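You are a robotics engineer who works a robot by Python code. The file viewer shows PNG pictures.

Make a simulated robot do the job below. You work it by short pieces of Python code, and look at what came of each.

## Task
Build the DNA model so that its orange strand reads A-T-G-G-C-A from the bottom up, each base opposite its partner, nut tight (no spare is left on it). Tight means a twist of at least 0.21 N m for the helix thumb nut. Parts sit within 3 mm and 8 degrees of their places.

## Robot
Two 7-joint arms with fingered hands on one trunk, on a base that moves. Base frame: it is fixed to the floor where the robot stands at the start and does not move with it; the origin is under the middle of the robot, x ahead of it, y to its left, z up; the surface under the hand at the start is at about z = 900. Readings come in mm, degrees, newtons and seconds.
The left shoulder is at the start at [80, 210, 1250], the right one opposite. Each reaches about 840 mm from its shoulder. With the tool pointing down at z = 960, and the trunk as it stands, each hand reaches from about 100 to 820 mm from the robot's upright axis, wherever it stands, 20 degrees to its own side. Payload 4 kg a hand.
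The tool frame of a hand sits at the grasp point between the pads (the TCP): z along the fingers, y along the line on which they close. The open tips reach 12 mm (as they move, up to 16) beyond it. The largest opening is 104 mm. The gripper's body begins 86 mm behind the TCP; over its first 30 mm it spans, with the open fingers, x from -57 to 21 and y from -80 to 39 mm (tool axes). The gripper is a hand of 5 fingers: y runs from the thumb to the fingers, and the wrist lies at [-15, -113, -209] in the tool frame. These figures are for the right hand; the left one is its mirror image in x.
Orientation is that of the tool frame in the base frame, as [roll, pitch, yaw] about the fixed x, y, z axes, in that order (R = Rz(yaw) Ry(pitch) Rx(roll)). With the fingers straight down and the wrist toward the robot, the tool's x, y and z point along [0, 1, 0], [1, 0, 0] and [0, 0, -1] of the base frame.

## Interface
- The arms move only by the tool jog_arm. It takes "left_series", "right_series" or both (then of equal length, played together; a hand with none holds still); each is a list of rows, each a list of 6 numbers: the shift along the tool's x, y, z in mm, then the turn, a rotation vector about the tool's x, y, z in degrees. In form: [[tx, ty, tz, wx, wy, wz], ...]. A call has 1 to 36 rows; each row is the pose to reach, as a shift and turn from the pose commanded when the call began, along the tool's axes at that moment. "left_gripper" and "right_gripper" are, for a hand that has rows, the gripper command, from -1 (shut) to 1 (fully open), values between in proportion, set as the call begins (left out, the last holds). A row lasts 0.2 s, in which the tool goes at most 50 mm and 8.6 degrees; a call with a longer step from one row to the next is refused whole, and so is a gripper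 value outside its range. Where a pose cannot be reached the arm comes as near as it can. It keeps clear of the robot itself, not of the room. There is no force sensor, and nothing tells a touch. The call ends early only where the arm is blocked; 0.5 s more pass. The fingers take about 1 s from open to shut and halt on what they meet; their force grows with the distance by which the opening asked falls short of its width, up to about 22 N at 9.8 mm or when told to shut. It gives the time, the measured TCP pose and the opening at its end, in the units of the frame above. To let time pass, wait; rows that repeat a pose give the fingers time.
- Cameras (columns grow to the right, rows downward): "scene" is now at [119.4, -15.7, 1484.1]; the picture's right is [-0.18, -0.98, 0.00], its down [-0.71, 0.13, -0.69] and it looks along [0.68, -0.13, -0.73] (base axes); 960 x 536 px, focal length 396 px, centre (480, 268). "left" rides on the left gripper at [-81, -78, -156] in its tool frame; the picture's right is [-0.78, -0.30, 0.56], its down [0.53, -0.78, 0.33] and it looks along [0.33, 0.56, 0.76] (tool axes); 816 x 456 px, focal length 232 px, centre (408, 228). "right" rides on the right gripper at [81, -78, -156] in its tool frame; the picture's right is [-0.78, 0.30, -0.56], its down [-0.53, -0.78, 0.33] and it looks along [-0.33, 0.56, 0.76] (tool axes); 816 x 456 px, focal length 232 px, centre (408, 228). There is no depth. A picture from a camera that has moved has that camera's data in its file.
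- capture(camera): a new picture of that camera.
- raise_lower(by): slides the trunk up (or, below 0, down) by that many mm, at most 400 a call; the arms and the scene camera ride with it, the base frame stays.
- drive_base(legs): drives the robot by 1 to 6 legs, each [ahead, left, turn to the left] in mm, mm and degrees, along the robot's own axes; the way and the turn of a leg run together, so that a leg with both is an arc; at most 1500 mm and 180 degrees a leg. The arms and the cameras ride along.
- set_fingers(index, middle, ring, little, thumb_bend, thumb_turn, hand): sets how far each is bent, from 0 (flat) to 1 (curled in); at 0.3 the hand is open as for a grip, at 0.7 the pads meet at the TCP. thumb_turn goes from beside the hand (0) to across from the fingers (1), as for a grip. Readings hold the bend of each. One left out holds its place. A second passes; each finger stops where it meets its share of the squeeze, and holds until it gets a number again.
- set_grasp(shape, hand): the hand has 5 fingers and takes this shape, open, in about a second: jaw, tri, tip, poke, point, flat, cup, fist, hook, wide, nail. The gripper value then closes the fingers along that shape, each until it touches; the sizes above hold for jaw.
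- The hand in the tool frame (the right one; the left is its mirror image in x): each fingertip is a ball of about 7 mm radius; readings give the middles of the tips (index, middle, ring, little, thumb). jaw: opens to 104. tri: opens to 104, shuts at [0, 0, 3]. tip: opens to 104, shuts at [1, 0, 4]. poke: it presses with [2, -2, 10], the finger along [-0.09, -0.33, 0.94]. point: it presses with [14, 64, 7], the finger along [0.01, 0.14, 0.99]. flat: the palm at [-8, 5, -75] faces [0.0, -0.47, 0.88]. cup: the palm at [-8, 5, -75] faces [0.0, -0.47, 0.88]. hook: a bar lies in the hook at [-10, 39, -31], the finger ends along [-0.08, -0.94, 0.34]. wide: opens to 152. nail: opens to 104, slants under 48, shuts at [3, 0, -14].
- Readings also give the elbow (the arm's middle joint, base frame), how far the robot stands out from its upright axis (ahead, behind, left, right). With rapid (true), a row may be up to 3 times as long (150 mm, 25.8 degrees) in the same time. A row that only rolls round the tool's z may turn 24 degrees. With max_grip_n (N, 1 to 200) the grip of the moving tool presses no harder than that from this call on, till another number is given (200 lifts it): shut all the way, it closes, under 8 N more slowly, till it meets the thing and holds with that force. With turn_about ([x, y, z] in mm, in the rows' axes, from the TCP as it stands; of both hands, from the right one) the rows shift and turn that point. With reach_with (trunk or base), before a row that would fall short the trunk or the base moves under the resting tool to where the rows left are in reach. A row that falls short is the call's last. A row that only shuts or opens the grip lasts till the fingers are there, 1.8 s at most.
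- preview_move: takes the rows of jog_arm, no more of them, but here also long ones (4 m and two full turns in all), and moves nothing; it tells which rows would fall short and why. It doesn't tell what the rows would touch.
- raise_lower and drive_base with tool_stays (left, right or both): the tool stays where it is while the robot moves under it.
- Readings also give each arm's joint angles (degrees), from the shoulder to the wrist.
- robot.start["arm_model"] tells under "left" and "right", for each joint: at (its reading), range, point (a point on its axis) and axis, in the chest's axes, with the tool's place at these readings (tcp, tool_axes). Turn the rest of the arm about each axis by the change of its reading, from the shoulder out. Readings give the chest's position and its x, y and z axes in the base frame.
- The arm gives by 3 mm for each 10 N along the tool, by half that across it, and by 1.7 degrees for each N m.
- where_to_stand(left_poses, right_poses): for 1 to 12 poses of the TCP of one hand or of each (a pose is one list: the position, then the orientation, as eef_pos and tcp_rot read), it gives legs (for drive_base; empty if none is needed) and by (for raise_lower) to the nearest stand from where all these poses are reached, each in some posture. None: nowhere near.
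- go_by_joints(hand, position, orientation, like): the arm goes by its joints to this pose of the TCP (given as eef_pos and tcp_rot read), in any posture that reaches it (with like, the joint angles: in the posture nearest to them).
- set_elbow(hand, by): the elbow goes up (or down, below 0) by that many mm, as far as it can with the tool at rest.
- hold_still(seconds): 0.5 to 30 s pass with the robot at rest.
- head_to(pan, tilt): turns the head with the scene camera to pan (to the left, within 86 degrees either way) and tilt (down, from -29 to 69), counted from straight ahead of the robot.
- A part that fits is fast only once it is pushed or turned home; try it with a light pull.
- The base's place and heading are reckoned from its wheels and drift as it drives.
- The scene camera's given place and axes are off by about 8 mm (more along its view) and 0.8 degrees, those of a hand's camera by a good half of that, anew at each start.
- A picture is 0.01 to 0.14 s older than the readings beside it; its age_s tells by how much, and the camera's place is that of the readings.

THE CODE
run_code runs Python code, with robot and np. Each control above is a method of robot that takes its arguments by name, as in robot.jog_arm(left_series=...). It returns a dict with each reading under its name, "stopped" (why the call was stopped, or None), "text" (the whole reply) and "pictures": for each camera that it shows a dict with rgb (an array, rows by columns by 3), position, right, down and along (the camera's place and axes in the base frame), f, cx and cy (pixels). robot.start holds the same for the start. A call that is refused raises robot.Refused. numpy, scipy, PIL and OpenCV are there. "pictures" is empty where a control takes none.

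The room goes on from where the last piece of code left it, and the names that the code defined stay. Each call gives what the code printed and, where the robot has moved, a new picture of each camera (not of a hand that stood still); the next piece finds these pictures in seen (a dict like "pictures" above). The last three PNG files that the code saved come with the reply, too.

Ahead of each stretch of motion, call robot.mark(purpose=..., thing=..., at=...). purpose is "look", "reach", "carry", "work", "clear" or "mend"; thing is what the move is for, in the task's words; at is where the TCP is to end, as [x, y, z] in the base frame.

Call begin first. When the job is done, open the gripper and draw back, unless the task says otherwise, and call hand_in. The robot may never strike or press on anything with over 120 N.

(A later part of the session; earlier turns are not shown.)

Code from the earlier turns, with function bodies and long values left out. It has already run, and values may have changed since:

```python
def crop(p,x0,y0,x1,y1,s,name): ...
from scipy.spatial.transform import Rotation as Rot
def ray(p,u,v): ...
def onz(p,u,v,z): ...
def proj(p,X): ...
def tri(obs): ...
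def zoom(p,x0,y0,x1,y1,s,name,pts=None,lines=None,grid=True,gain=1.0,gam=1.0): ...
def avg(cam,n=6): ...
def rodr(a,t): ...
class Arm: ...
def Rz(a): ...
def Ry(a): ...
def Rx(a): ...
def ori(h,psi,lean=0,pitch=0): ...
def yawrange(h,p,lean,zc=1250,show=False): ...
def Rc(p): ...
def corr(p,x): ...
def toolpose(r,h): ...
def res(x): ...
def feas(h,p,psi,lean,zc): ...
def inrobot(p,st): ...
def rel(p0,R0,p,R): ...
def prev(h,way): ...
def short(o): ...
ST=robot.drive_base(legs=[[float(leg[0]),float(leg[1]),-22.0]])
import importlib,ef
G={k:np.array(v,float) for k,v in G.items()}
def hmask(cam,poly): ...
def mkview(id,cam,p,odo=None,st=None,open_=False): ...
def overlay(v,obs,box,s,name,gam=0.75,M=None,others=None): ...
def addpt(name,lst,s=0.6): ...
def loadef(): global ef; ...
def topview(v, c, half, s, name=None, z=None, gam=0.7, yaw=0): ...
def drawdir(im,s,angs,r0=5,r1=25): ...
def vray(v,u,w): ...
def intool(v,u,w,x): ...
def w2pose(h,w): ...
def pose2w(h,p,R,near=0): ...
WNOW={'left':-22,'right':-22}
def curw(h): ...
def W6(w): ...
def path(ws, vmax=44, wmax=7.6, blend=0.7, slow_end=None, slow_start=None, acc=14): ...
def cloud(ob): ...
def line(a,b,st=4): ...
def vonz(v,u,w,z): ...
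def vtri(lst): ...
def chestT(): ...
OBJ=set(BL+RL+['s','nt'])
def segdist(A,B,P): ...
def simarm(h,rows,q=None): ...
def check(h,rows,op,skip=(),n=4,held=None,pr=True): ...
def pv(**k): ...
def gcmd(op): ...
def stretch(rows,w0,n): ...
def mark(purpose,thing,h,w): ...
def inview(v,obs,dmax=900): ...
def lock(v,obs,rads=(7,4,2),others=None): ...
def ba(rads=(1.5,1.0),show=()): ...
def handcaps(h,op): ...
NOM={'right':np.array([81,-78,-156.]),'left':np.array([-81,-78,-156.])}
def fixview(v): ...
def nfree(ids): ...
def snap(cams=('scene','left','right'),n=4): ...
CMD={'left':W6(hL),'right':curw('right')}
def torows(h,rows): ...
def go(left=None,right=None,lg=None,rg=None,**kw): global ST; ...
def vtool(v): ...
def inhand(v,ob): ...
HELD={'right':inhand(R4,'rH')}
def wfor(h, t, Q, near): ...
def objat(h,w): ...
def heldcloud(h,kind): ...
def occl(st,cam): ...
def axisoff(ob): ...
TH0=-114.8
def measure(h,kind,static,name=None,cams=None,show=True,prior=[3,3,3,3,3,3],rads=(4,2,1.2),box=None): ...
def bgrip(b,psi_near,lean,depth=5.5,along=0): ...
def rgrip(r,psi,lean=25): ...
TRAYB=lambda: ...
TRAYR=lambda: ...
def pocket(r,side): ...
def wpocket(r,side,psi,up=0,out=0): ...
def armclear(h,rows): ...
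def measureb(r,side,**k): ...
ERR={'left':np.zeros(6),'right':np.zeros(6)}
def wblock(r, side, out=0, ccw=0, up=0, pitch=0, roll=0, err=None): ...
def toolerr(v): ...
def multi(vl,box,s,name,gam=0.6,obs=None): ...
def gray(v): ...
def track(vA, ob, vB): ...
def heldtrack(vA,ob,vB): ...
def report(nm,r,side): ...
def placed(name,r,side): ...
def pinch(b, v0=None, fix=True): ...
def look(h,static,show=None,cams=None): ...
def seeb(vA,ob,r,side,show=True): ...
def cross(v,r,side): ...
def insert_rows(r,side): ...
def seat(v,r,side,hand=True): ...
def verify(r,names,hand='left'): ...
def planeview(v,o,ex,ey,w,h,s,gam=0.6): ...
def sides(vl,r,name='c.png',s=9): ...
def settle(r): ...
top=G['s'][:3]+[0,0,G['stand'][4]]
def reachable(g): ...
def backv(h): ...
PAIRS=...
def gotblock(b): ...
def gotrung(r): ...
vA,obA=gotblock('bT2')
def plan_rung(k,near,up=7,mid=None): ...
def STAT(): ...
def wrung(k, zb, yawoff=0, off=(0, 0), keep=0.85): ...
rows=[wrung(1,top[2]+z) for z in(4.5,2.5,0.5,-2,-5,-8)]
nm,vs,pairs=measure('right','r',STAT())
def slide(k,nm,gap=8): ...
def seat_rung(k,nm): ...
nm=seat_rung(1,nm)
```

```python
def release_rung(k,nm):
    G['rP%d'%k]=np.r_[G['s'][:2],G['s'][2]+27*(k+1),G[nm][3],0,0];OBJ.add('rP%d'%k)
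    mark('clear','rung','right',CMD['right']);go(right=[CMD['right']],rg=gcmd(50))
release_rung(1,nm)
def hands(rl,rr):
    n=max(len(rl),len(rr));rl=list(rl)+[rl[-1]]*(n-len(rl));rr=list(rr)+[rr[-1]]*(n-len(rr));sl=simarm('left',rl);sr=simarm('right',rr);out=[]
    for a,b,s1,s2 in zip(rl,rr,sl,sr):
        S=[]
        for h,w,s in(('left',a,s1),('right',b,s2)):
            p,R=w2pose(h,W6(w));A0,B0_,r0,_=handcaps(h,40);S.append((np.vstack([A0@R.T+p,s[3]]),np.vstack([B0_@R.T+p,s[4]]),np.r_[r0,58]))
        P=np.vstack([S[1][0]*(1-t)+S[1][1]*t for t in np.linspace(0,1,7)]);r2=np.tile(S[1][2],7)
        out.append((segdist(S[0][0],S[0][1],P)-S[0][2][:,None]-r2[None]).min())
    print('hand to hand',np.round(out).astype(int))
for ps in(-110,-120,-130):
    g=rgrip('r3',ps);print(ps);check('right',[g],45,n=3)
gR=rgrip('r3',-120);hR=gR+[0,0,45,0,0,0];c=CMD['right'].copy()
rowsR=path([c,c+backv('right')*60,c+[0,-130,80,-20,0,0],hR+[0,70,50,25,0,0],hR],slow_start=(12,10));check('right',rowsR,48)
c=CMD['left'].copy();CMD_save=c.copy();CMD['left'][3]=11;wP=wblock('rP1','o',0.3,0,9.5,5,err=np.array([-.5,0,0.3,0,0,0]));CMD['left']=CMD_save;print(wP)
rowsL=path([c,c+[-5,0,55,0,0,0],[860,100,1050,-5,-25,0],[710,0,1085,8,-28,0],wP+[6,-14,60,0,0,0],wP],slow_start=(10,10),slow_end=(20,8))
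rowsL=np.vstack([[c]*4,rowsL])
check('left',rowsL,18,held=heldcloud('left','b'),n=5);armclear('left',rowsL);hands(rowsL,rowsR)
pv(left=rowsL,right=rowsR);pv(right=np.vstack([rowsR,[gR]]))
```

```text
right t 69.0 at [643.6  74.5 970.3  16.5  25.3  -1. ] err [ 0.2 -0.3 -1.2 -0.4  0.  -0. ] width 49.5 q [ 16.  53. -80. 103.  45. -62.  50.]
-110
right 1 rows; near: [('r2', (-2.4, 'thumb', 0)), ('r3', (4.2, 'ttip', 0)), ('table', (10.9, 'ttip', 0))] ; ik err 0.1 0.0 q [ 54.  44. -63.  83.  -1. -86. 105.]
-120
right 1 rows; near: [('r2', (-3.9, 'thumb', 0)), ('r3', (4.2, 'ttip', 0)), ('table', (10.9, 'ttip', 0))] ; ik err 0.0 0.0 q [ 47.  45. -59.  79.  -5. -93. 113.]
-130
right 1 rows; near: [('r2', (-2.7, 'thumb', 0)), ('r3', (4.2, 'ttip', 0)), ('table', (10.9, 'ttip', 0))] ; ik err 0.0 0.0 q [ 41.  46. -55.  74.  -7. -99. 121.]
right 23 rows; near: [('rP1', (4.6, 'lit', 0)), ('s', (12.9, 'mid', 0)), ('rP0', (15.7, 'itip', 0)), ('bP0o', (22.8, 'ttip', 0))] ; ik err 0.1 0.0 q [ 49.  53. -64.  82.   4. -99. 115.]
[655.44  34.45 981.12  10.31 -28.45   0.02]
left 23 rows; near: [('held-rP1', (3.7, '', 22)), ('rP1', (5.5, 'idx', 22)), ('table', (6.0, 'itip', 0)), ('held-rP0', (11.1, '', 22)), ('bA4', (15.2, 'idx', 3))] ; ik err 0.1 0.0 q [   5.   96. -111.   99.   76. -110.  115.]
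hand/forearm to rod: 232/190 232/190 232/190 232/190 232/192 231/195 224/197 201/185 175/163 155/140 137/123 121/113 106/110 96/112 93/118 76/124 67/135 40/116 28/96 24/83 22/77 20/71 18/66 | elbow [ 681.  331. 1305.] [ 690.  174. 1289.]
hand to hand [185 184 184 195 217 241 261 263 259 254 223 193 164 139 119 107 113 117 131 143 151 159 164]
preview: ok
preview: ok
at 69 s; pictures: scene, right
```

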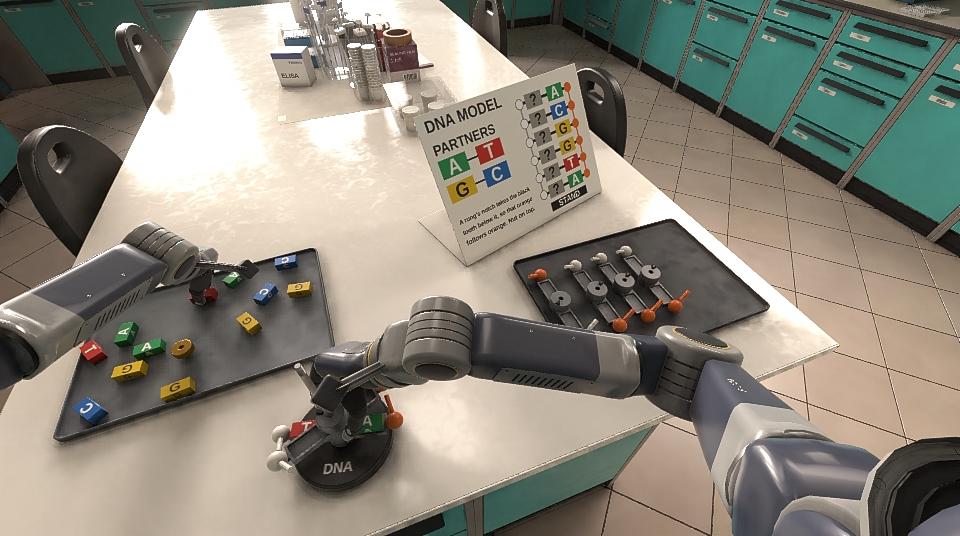

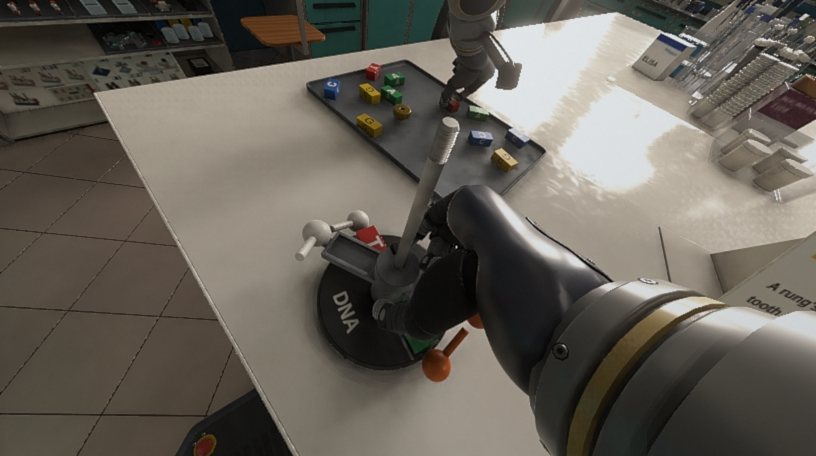

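```python
gR=rgrip('r3',-86);check('right',[gR],45,n=3);hR=gR+[0,0,45,0,0,0];c=CMD['right'].copy()
rowsR=path([c,c+backv('right')*60,c+[0,-130,80,-20,0,0],hR+[0,70,50,15,0,0],hR],slow_start=(12,10));check('right',rowsR,48);hands(rowsL,rowsR)
if pv(left=rowsL,right=rowsR):
    mark('carry','base T','left',wP);go(left=rowsL,right=rowsR,rg=gcmd(46))
    (vR0,),pr_=look('right',TRAYR());PAIRS+=pr_;ERR['right']=toolerr(vR0)
def seeb(vA,ob,r,side,show=True,refit=True):
    v,=snap(('left',));low=['s']+[o for o in OBJ if o.startswith('rP') and o!=r];bs=[o for o in OBJ if o.startswith('bP')];oth=low+[r]+bs+['bH']
    HELD['left']=heldtrack(vA,ob,v);k=int(r[2]);y0=G[r][3]
    for rad in(3,1.5,1.2):
        G['bH']=objat('left',pose2w('left',*vtool(v),WNOW['left']));fr=nfree([v['id']])
        if refit:fr[r]=([.3,.3,0,.8,0,0],np.r_[G['s'][:2],G[r][2],y0,0,0])
        ef.fit(G,[(v,o) for o in low+[r]],fr,rads=(rad,),others=oth,verbose=False)
    G['bH']=objat('left',pose2w('left',*vtool(v),WNOW['left']))
    ERR['left']=toolerr(v);print('n',G['n_'+v['id']],'tool-cmd',ERR['left'],'rung',G[r][:2]-G['s'][:2],round(G[r][3]-TH0-36*k,2));report('bH',r,side)
    if show:
        u=ef.pj(v,ef.campose(v,G),G['bH'][:3]);multi([v,v],(u[0]-50,u[1]-55,u[0]+65,u[1]+45),6,'a.png',obs=[[],oth])
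    return v
v=seeb(vA,obA,'rP1','o')
```

```text
right 1 rows; near: [('r3', (4.2, 'ttip', 0)), ('r2', (4.3, 'thumb', 0)), ('table', (10.9, 'ttip', 0))] ; ik err 0.0 0.0 q [ 68.  45. -70.  87.  14. -69.  81.]
right 19 rows; near: [('rP1', (4.5, 'lit', 0)), ('s', (12.8, 'mid', 0)), ('rP0', (15.6, 'itip', 0)), ('bP0o', (22.7, 'ttip', 0))] ; ik err 0.0 0.0 q [ 66.  50. -67.  90.  19. -75.  81.]
hand to hand [185 184 184 194 215 241 266 275 280 277 254 234 217 205 198 195 198 201 209 214 216 219 221]
preview: ok
left t 74.6 at [655.   32.6 981.7  10.3 -28.6   0.1] err [-0.5 -1.8  0.6  0.  -0.2  0.1] width 15.3 q [   2.  104. -119.  100.   84. -102.  117.]
right t 74.6 at [ 619.1 -529.9  967.6  -86.1   25.    -0.2] err [-1.2 -0.6  0.2 -0.1  0.  -0.2] width 45.9 q [ 67.  50. -67.  91.  18. -75.  81.]
['R34']
R34 [-0.75 -0.73 -0.68  0.02 -0.04  0.06] tool-cmd [-1.74 -1.76 -0.21 -0.08  0.23 -0.19]
['L35']
letter shift px [-0.19 -1.12] turn 1.86 scale -0.057 match 0.937 -> tool [-0.11  0.95  0.1 ]
n [ 0.9   0.84 -0.33  0.06 -0.03  0.  ] tool-cmd [ 0.12  0.06  0.44  0.11 -0.19 -0.01] rung [ 0.02 -0.2 ] -0.57
bH bottom off pocket (out, ccw, up) [0.17 1.63 9.49] yaw 0.17 roll,pitch 0.01 5.19
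at 75 s; pictures: scene, right, left, a.png
```

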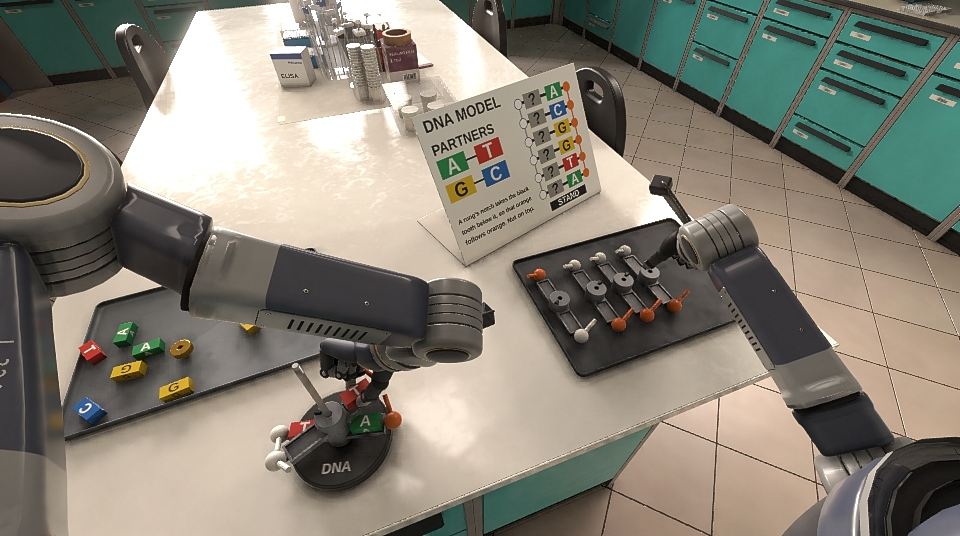

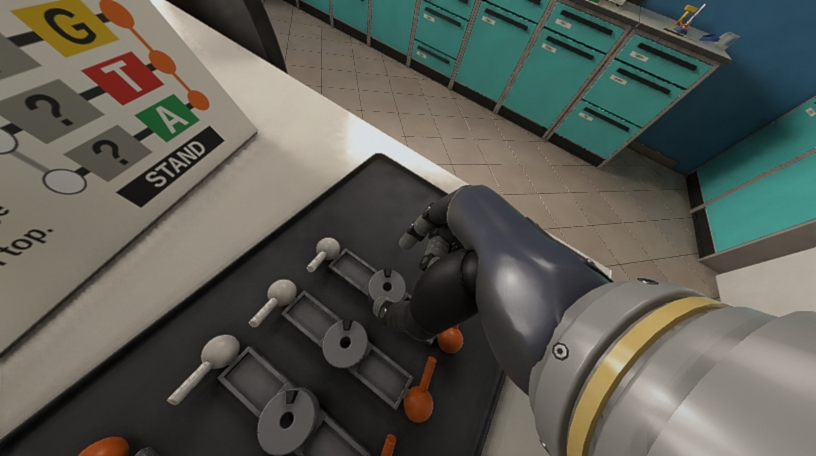

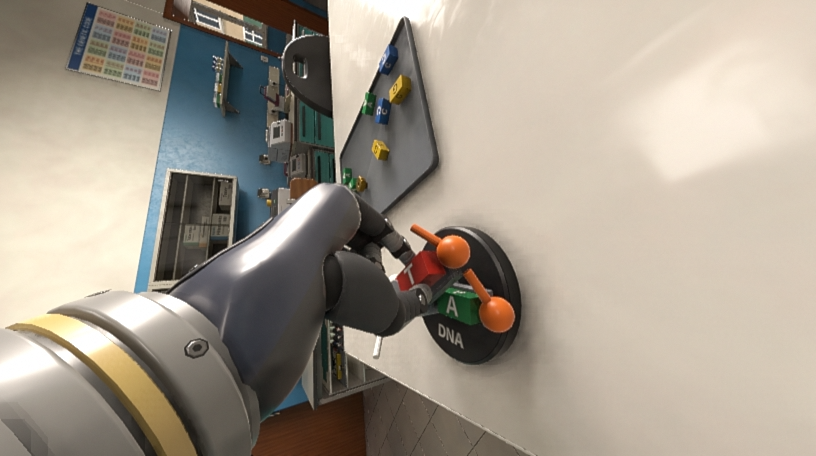

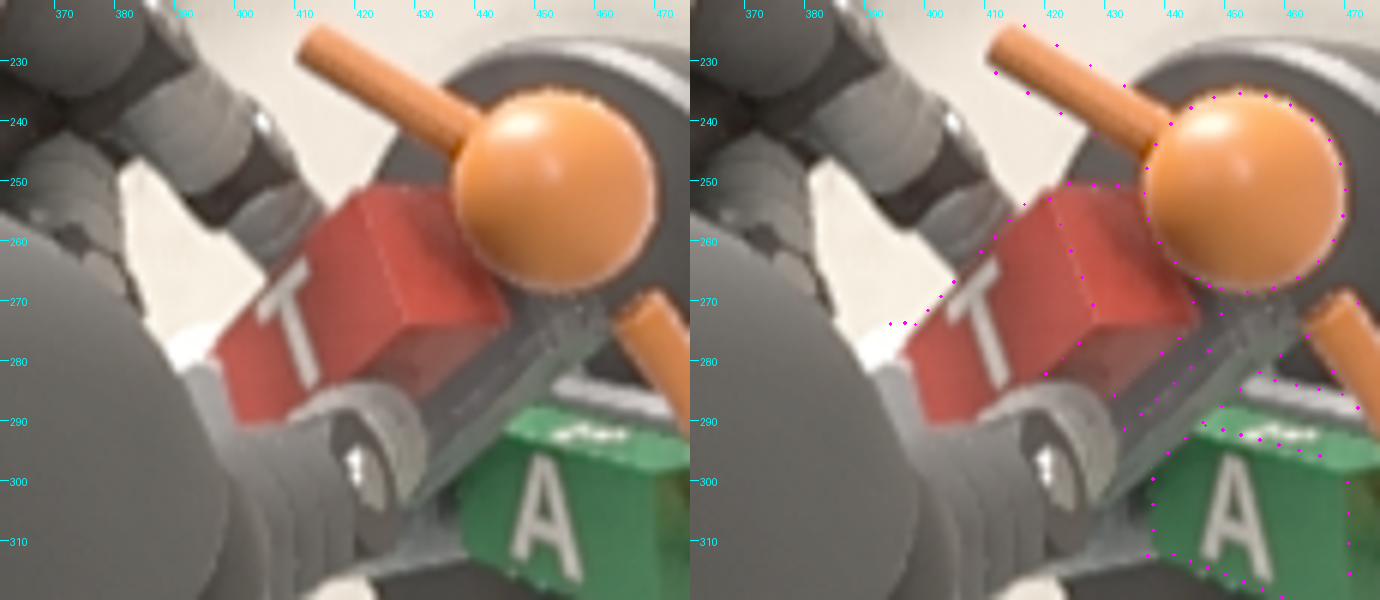

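```python
s=cross(v,'rP1','o')
```

```text
['S36']
edges 45 median px 0.168
[20, 25] [0.19 0.24 0.31 0.56 0.63 0.59]
bX bottom off pocket (out, ccw, up) [-0.51  1.65  9.26] yaw 0.18 roll,pitch 0.9 4.86
at 75 s; pictures: b.png
```

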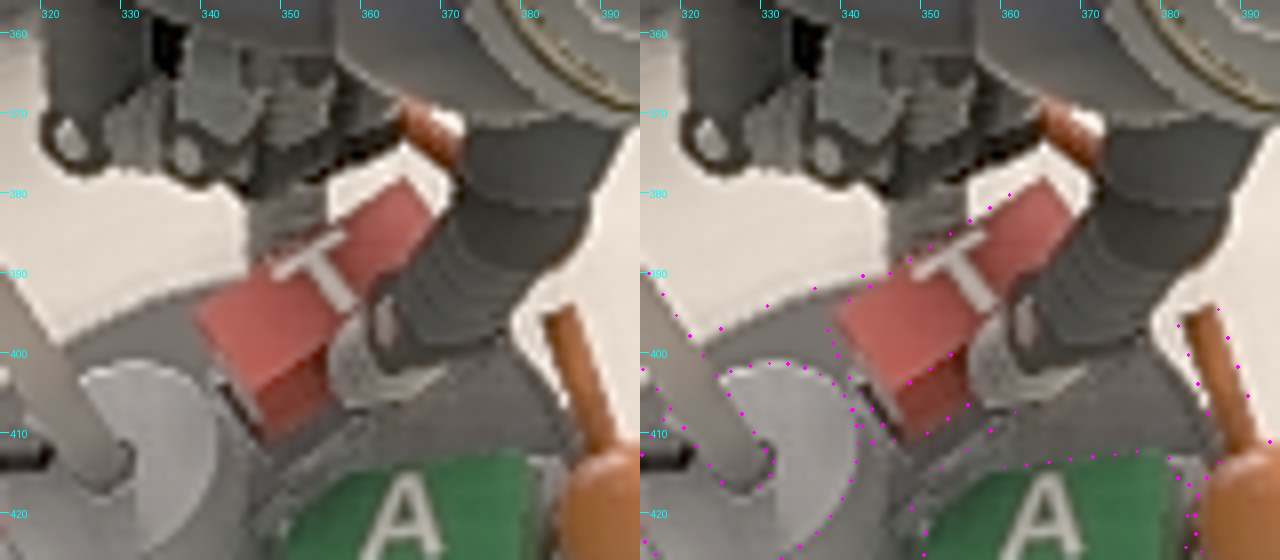

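```python
def insert_rows(r,side):
    return [wblock(r,side,*a) for a in[(-1.2,0,7.6,5),(-1.2,0,5.8,5),(-1.2,0,3.8,5),(0.6,0,2.8,4.5),(0.6,0,1.1,2),(0.3,0,-0.8,0)]]
G['bH']=(G['bH']+G['bX'])/2;HELD['left']=inhand(v,'bH')
go(left=insert_rows('rP1','o'))
v=seeb(vA,obA,'rP1','o',show=False,refit=False);s=seat(v,'rP1','o')
```

```text
left t 76.2 at [653.   32.9 973.1  10.1 -23.5  -0.5] err [-0.7 -1.7  2.1 -0.1 -0.1 -0. ] width 15.3 q [   4.  104. -119.  104.   80.  -99.  122.]
['L37']
letter shift px [-0.39 -1.06] turn 2.01 scale -0.064 match 0.929 -> tool [-0.04  0.9  -0.1 ]
n [ 0.7   1.21 -0.03 -0.05 -0.05  0.16] tool-cmd [-0.12 -0.04  2.    0.1  -0.   -0.1 ] rung [ 0.02 -0.2 ] -0.57
bH bottom off pocket (out, ccw, up) [ 0.73 -0.31  1.13] yaw -0.0 roll,pitch -0.54 -0.02
['S38']
rung moved [ 0.64 -0.43  0.3  -0.8  -0.05  0.72] n [ 0.7   1.28 -0.36  0.01  0.   -0.06]
block bottom in rung frame (out,ccw,up) [ 0.12 -0.01  0.56] tilt [-0.02 -1.21  0.  ]
at 76 s; pictures: scene, left, a.png, b.png
```

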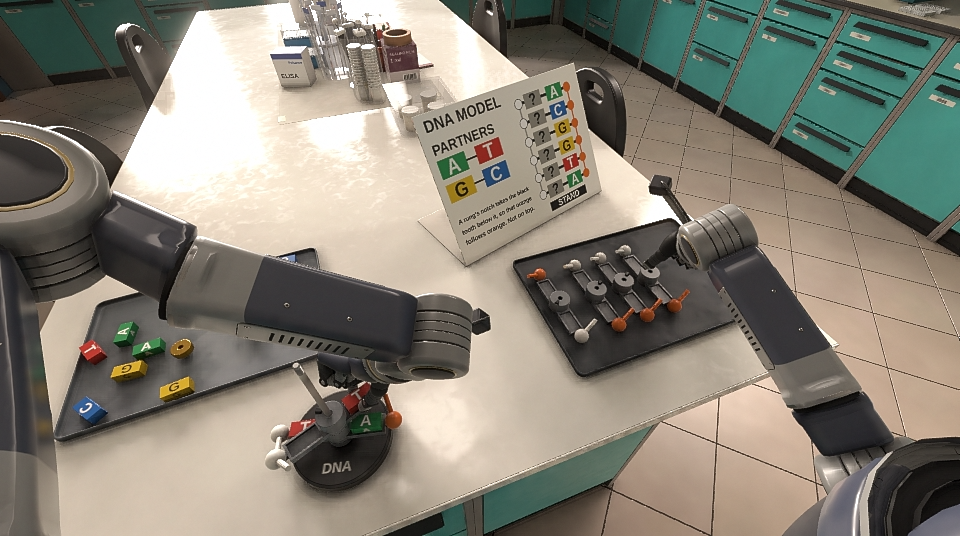

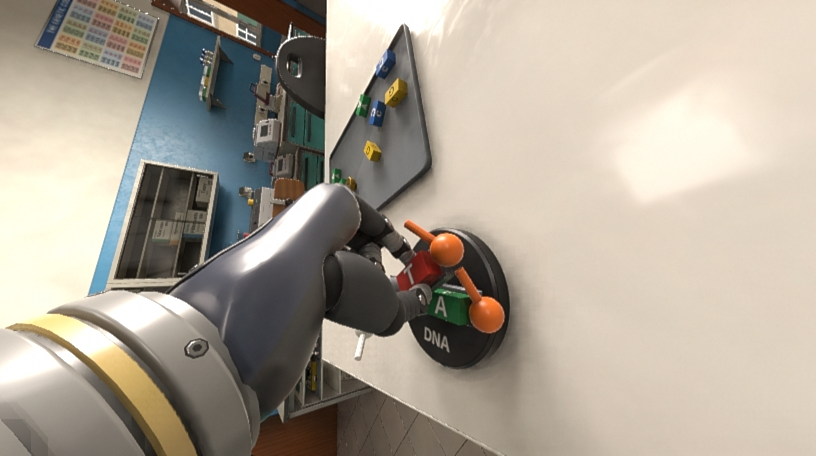

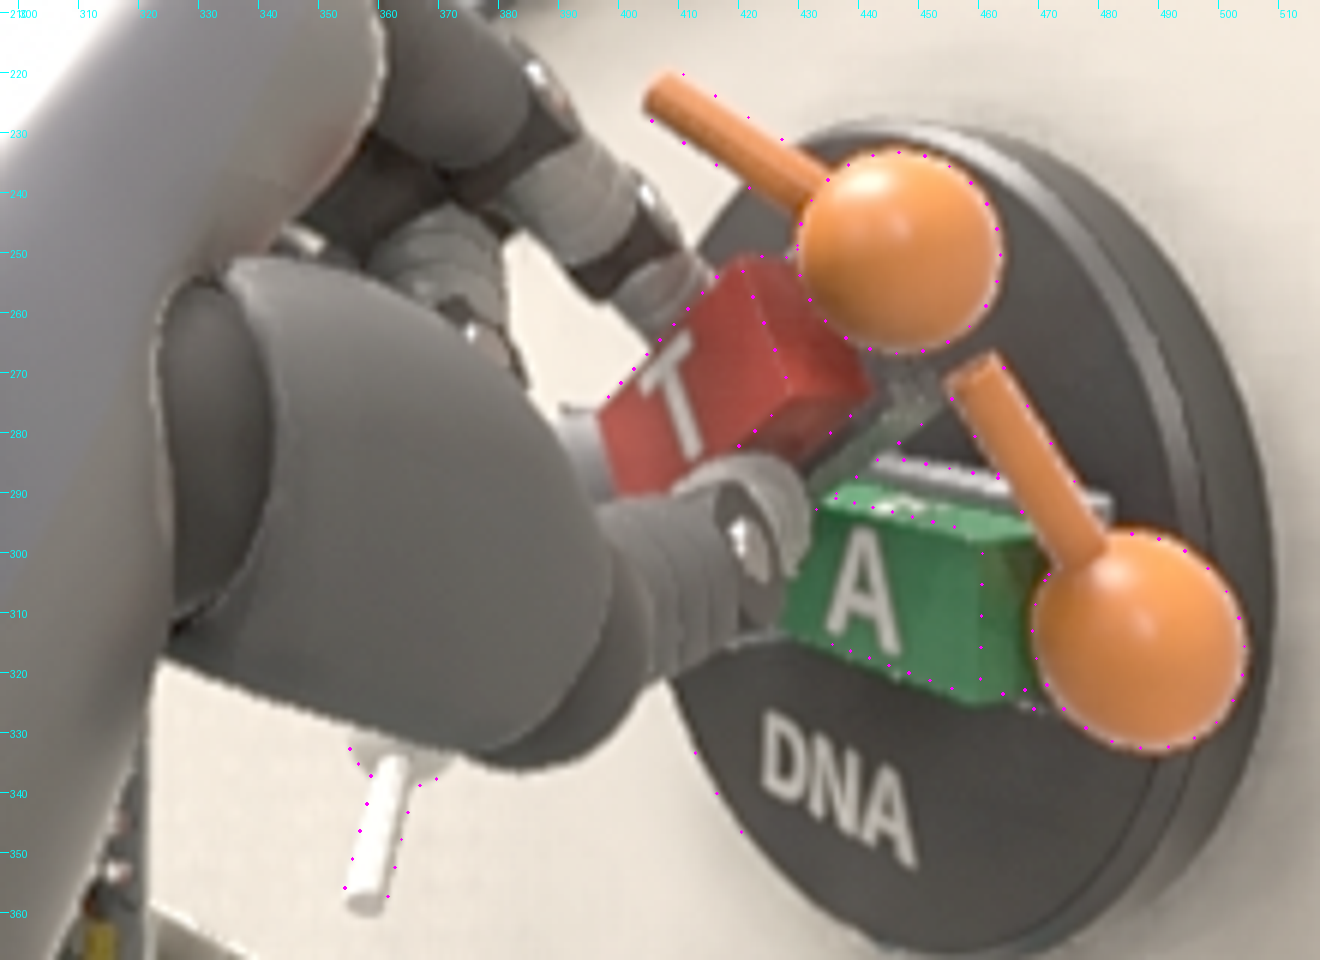

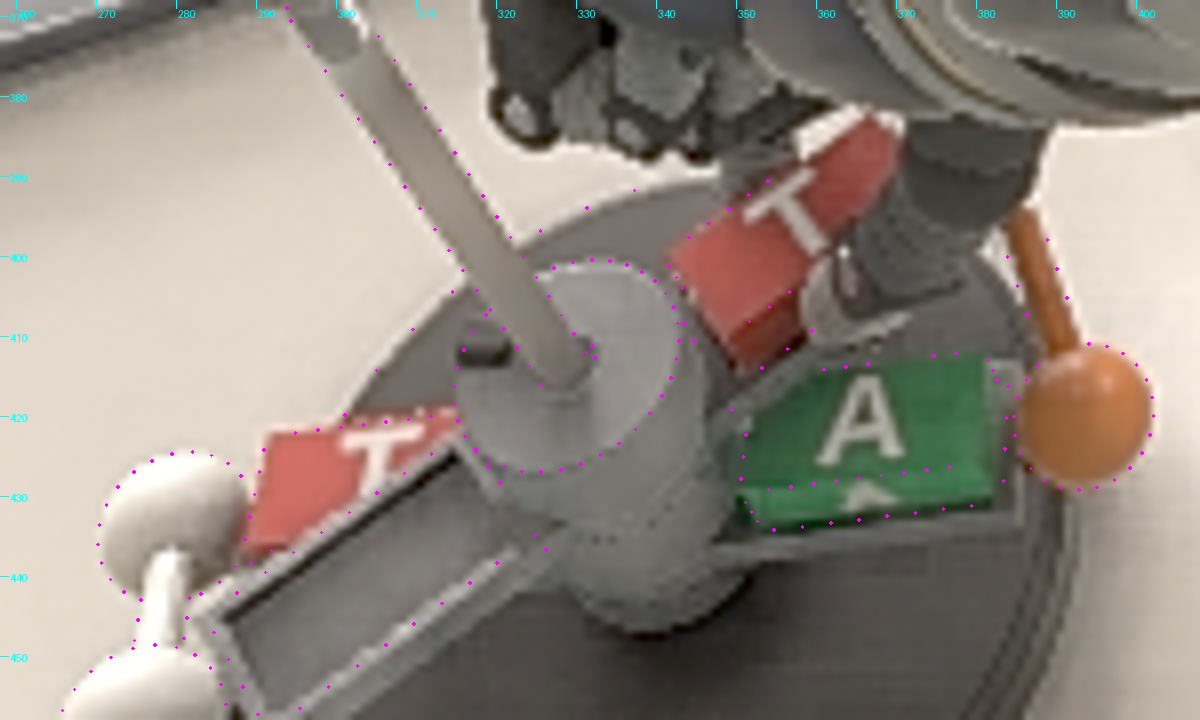

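```python
s_=open('ef.py').read()
s_=s_.replace("MOD={'b':m_block,","""def m_seated(G,c):
    l,w,h=20,10,16.;C=[(l,w),(-l,w),(-l,-w),(l,-w)];vis=[c[1]>w,c[0]<-l,c[1]<-w,c[0]>l];L=[]
    for i in range(4):
        a,b=C[i],C[(i+1)%4];L.append(seg((*a,0),(*b,0),12 if i%2==0 else 7,m=.08));L.append(seg((*a,0),(*a,-10),2,m=.3,ok=vis[i]!=vis[i-1]))
    return cat(L),[('box',np.array([0,0,-h/2]),np.array([l,w,h/2]))]
MOD={'q':m_seated,'b':m_block,""").replace("geo={'b':['blk'],","geo={'q':[],'b':['blk'],")
open('ef.py','w').write(s_);loadef();ef.GAM[0]=1.3
def camocc(s,st):
    s['occ']=[pr for pr in s['occ'] if not(pr[0]!='box' and abs(pr[-1]-35)<.1)]
    for h in('left','right'):p,R=toolpose(st,h);s['occ'].append(('sph',p+R@(NOM[h]*1.025),28))
def verify(r,sides_,hand='left',vs=None,show=True):
    vs=vs or snap(('scene',hand) if hand else ('scene',));low=[o for o in OBJ if o.startswith('rP') and o!=r];s=vs[0]
    if s['cam']=='scene':camocc(s,s['st'])
    k=int(r[2]);oth=['s',r]+low+[o for o in OBJ if o.startswith('bP')]
    pp=[(v,o) for v in vs for o in ['s']+low+inview(v,TRAYB()+TRAYR(),1000 if v['cam']=='scene' else 450)]
    fr=nfree([v['id'] for v in vs]);ef.fit(G,pp,fr,rads=(3,1.5),others=oth,verbose=False)
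    G[r]=W6(G[r]);fr[r]=([.35,.35,1.0,2,.6,.6],np.r_[G['s'][:2],G['s'][2]+27*(k+1),G[r][3],0,0])
    ef.fit(G,[(v,r) for v in vs],{r:fr[r]},rads=(3,2),others=oth,verbose=False)
    ef.fit(G,pp+[(v,r) for v in vs],fr,rads=(1.5,1.2),others=oth,verbose=False)
    print(r,'off axis/height',G[r][:3]-G['s'][:3]-[0,0,27*(k+1)],'yaw-nominal',round((G[r][3]-TH0-36*k+180)%360-180,2),'tilt',G[r][4:]);qs=[]
    for sd in sides_:
        q='q%d%s'%(k,sd);t,Q=pocket(r,sd);G[q]=np.r_[t,G[r][3],0,0];qs.append(q)
        SD,M,rr=ef.fit(G,[(v,q) for v in vs],{q:[.7,.7,2,2,2,2]},rads=(3,2,1.2),others=[o for o in oth if o!='bP%d%s'%(k,sd)],verbose=False);print([len(m['idx']) for m in M],end=' ');report(q,r,sd)
    if show:
      for v,fn in zip(vs,('b.png','a.png')):
        sc,hw=(7,85) if v['cam']=='scene' else (5,120)
        u=ef.pj(v,ef.campose(v,G),G[r][:3]);overlay(v,[r]+qs,(u[0]-hw,u[1]-hw*.75,u[0]+hw,u[1]+hw*.75),sc,fn,gam=0.6,others=[o for o in oth if not o.startswith('bP%d'%k)]+qs)
    settle(r);return vs
def release_block(r,side):
    placed('bP%s%s'%(r[2],side),r,side);mark('clear','base','left',CMD['left']);go(left=[CMD['left']],lg=gcmd(30))
release_block('rP1','o')
c=CMD['left'].copy();gL=bgrip('bA1',74,10,4.6);gt=gL+[0.5,0,0,0,0,0]
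ws=[c,c+backv('left')*30+[0,0,25,0,0,0],[735,20,1075,20,-18,0],[930,250,1040,60,5,0],gt+[-4,-4,45,0,0,0],gt]
rows=path(ws,slow_start=(10,9),slow_end=(15,6));check('left',rows,30);armclear('left',rows);ok=pv(left=rows)
```

```text
left t 77.7 at [653.9  33.1 972.   10.1 -23.5  -0.5] err [ 0.2 -1.5  1.  -0.1 -0.1 -0. ] width 30.5 q [   4.  104. -119.  104.   80.  -99.  122.]
left 20 rows; near: [('bP1o', (2.9, 'ttip', 0)), ('bT1', (4.5, 'idx', 19)), ('bA1', (4.5, 'ttip', 19)), ('table', (5.3, 'itip', 19))] ; ik err 0.1 0.0 q [  40.   87. -122.   39.   72.  -66.  112.]
hand/forearm to rod: 14/82 16/91 22/109 37/126 64/139 81/140 94/134 105/132 125/138 152/151 179/171 204/191 226/210 248/225 270/232 284/231 288/227 288/225 288/223 288/222 | elbow [ 650.  361. 1363.] [ 680.  347. 1243.]
preview: ok
at 78 s; pictures: scene, left
```

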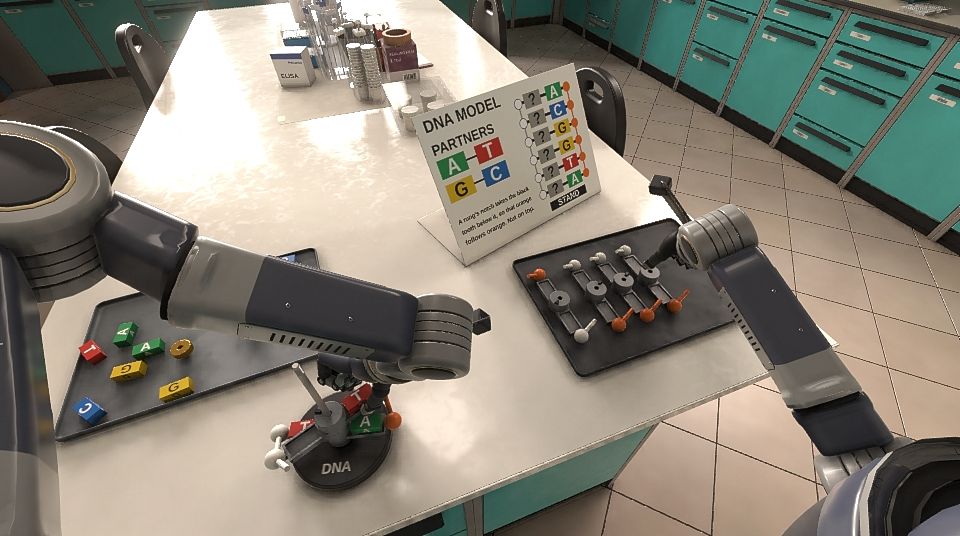

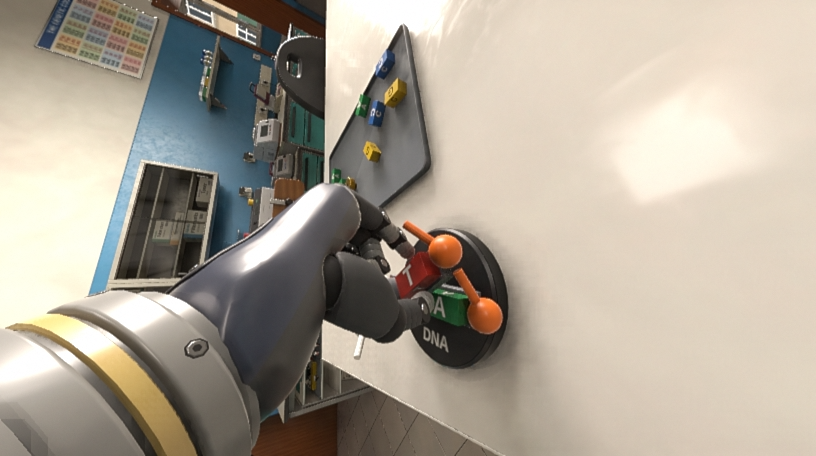

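```python
mark('reach','base A','left',gL);go(left=rows)
(vL0,),pl=look('left',TRAYB());PAIRS+=pl
print('left off',pose2w('left',*vtool(vL0),WNOW['left'])-gL)
vs=verify('rP1','o',hand=None)
overlay(vL0,TRAYB(),(330,190,530,360),5,'a.png')
```

```text
left t 82.7 at [1016.1  337.5  917.    73.9    9.9   -0.1] err [-1.4 -1.3  0.3 -0.1 -0.1 -0.1] width 30.5 q [  43.   83. -106.   42.   57.  -72.  110.]
['L39']
L39 [-0.95  2.    0.39  0.06  0.04  0.06] tool-cmd [-1.79  1.02  0.89 -0.16 -0.07 -0.05]
left off [-1.29  1.02  0.89 -0.16 -0.07 -0.05]
['S40']
rP1 off axis/height [ 0.59 -0.39  0.24] yaw-nominal -2.06 tilt [-0.3   0.47]
[42] q1o bottom off pocket (out, ccw, up) [ 0.75 -0.3  -0.13] yaw -0.74 roll,pitch 0.68 -0.22
at 83 s; pictures: scene, left, b.png, a.png
```

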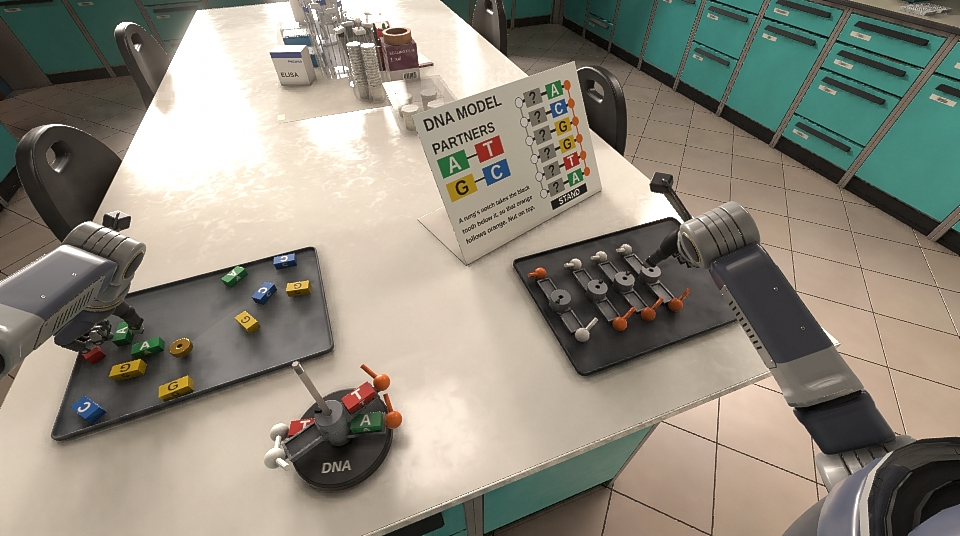

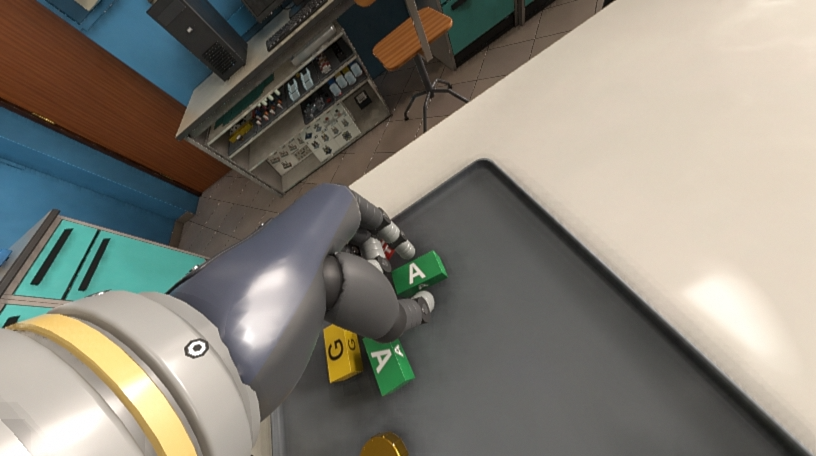

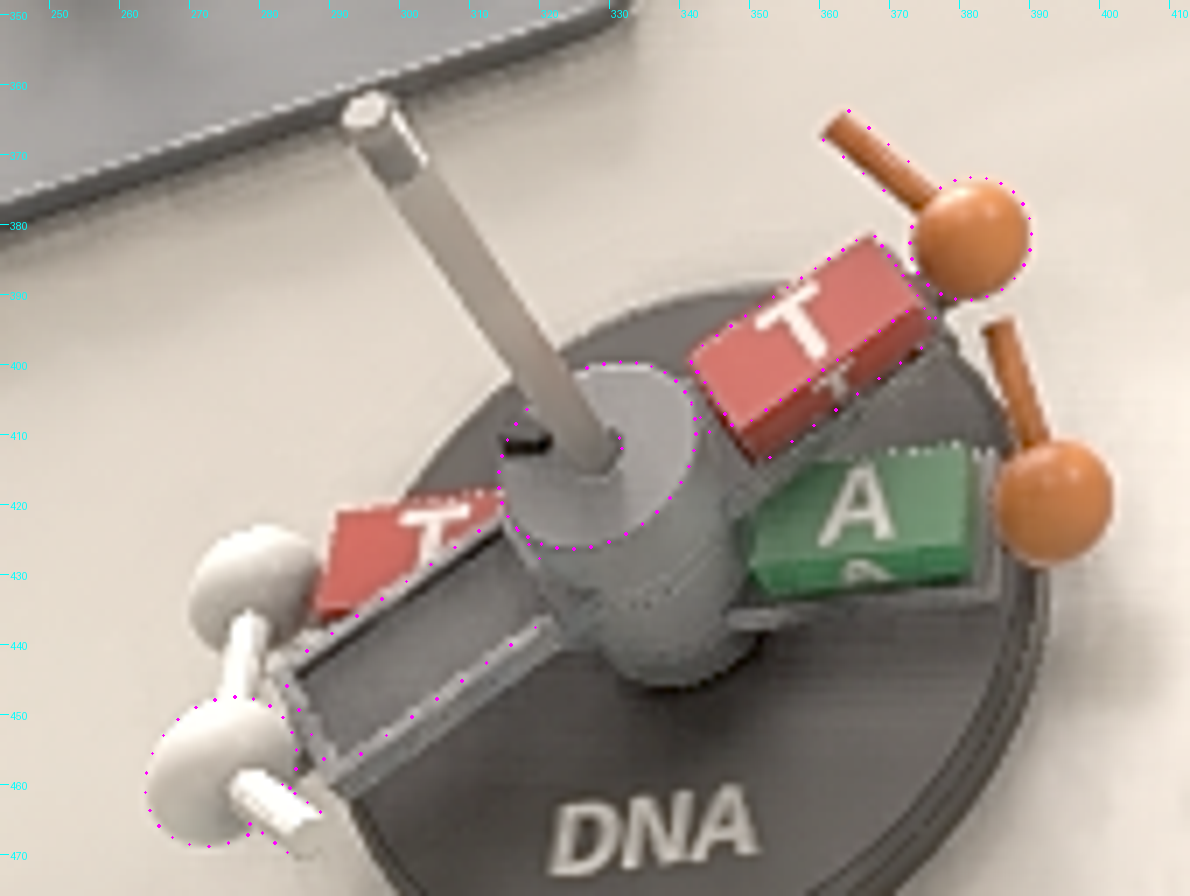

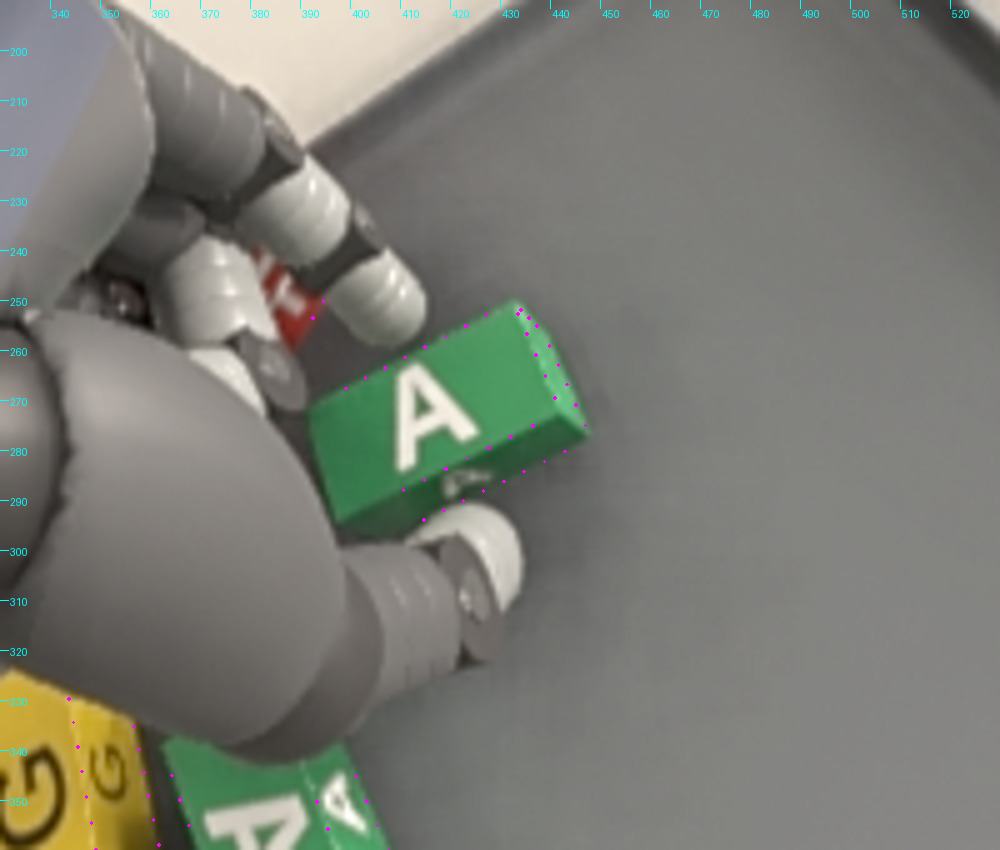

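```python
def grab(b,v0):
    e=pose2w('left',*vtool(v0),WNOW['left'])-gL;e[3:]=0
    if abs(e[2])>0.8 or np.hypot(e[0],e[1])>3:go(left=[CMD['left']-e*1.15])
    go(left=[CMD['left']],lg=-1,max_grip_n=10);return gotblock(b)
vA,obA=grab('bA1',vL0)
def hoverw(r,side,psi,err=(0,0,0.3)):
    s=CMD['left'].copy();CMD['left'][3]=psi;w=wblock(r,side,0.3,0,9.5,5,err=np.r_[err,0,0,0]);CMD['left']=s;print('hover',w);return w
wP=hoverw('rP1','w',11);c=CMD['left'].copy()
rows=path([c,c+[-3,-3,50,0,0,0],[740,190,1050,25,13,0],wP+[3,10,50,0,0,0],wP],slow_start=(10,10),slow_end=(20,8))
check('left',rows,18,held=heldcloud('left','b'),n=5);armclear('left',rows);ok=pv(left=rows)
```

```text
left t 83.3 at [1018.3  334.9  917.4   73.9    9.9   -0.1] err [-0.6 -2.7  1.7 -0.1 -0.1 -0.1] width 30.5 q [  42.   83. -106.   41.   57.  -72.  110.]
left t 84.8 at [1018.1  335.1  917.4   73.9    9.9   -0.1] err [-0.8 -2.5  1.7 -0.1 -0.1 -0.1] width 16.0 q [  42.   83. -106.   41.   57.  -72.  110.]
['L41']
L41 [-0.52  1.39  0.31  0.05  0.    0.01] tool-cmd [-0.92 -0.53  2.   -0.14 -0.08 -0.06]
edges 21 median px 0.21
bHL41 [1016.73  336.61  921.53  161.46   -0.42   -0.9 ] moved [-0.27 -2.2   0.18 -2.57] sd [0.11 0.2  0.3  0.68 0.63 0.5 ]
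grip point in block frame [-1.04 -0.89 -3.82] [-0.7, 13.0, 3.7] [0.2, -16.6, 1.4]
hover [639.05 115.63 982.38  11.59  13.93   0.  ]
left 18 rows; near: [('held-rP1', (3.7, '', 17)), ('held-rP0', (10.8, '', 17)), ('rP1', (11.3, 'ttip', 17)), ('table', (11.5, 'itip', 0)), ('bT1', (11.7, 'idx', 0))] ; ik err 0.1 0.0 q [  54.   93. -116.  143.   34.  -87.  136.]
hand/forearm to rod: 289/223 289/226 280/232 250/226 214/201 183/170 159/146 141/131 126/124 107/125 89/128 69/131 48/134 38/130 35/123 34/118 33/114 32/111 | elbow [ 564.  484. 1314.] [ 644.  416. 1270.]
preview: ["row 14, 15, 16, 17, 18 (row 14: the arm would meet the robot's body; short by 12.0 mm and 1.0 degrees; another posture of the arm reaches the last pose; with reach_with the robot looks for a place from which the rows are in reach)"]
at 85 s; pictures: scene, left, a.png
```

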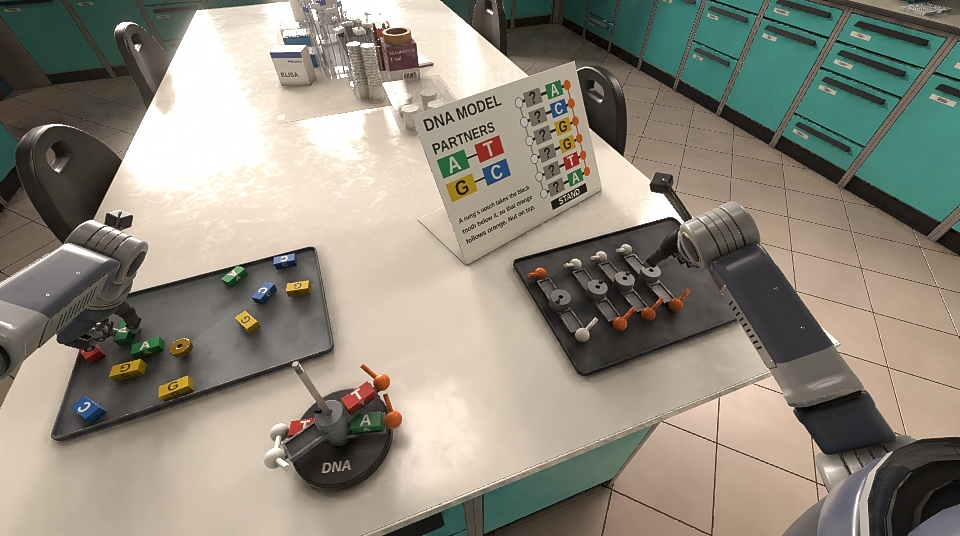

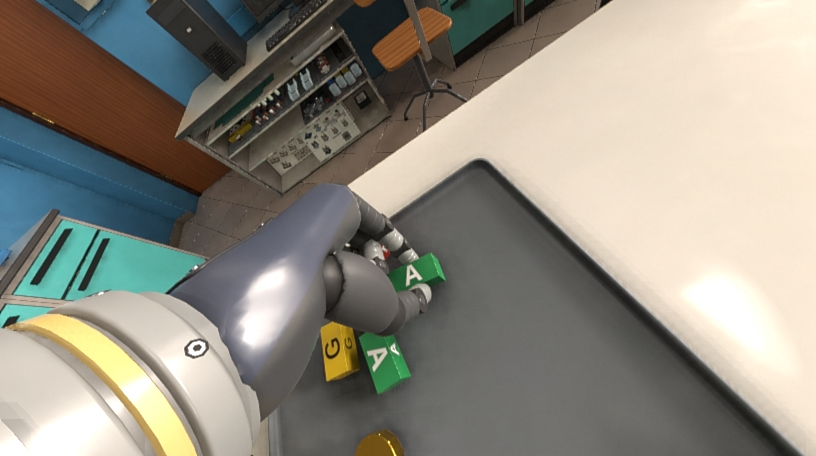

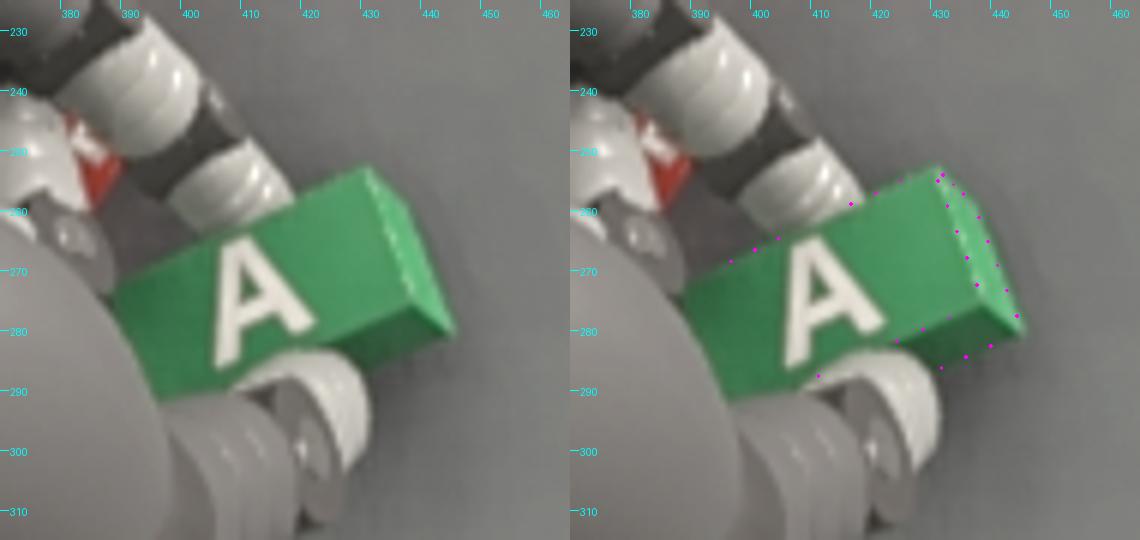

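```python
print(ST['left_elbow'])
for name,mid in{'a':[[800,240,1020,20,10,0],wP+[10,40,40,0,0,0]],'b':[[850,280,1000,0,10,0],[720,190,1020,-10,14,0],wP+[3,10,40,0,0,0]],'c':[[850,250,1000,-20,10,0],[700,170,1020,-25,14,0],wP+[3,10,40,-5,0,0]],'d':[[800,170,1020,40,10,0],wP+[30,20,40,10,0,0]]}.items():
    rows=path([c,c+[-3,-3,50,0,0,0]]+mid+[wP],slow_start=(10,10),slow_end=(20,8));print(name,len(rows));pv(left=rows)
o=robot.where_to_stand(left_poses=[list(w2pose('left',wP)[0])+list(Rot.from_matrix(w2pose('left',wP)[1]).as_euler('xyz',degrees=True))]);print(o['text'])
```

```text
[674.3, 361.7, 1210.6]
a 18
preview: ["row 14, 15, 16, 17, 18 (row 14: the arm would meet the robot's body; short by 16.0 mm and 1.0 degrees; another posture of the arm reaches the last pose; with reach_with the robot looks for a place from which the rows are in reach)"]
b 22
preview: ["row 18, 19, 20, 21, 22 (row 18: the arm would meet the robot's body; short by 15.0 mm and 3.0 degrees; another posture of the arm reaches the last pose; with reach_with the robot looks for a place from which the rows are in reach)"]
c 26
preview: ["row 22, 23, 24, 25, 26 (row 22: the arm would meet the robot's body; short by 13.0 mm and 5.0 degrees; another posture of the arm reaches the last pose; with reach_with the robot looks for a place from which the rows are in reach)"]
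d 17
preview: ok
legs: []
by: 100.0
at 85 s; pictures: scene
```

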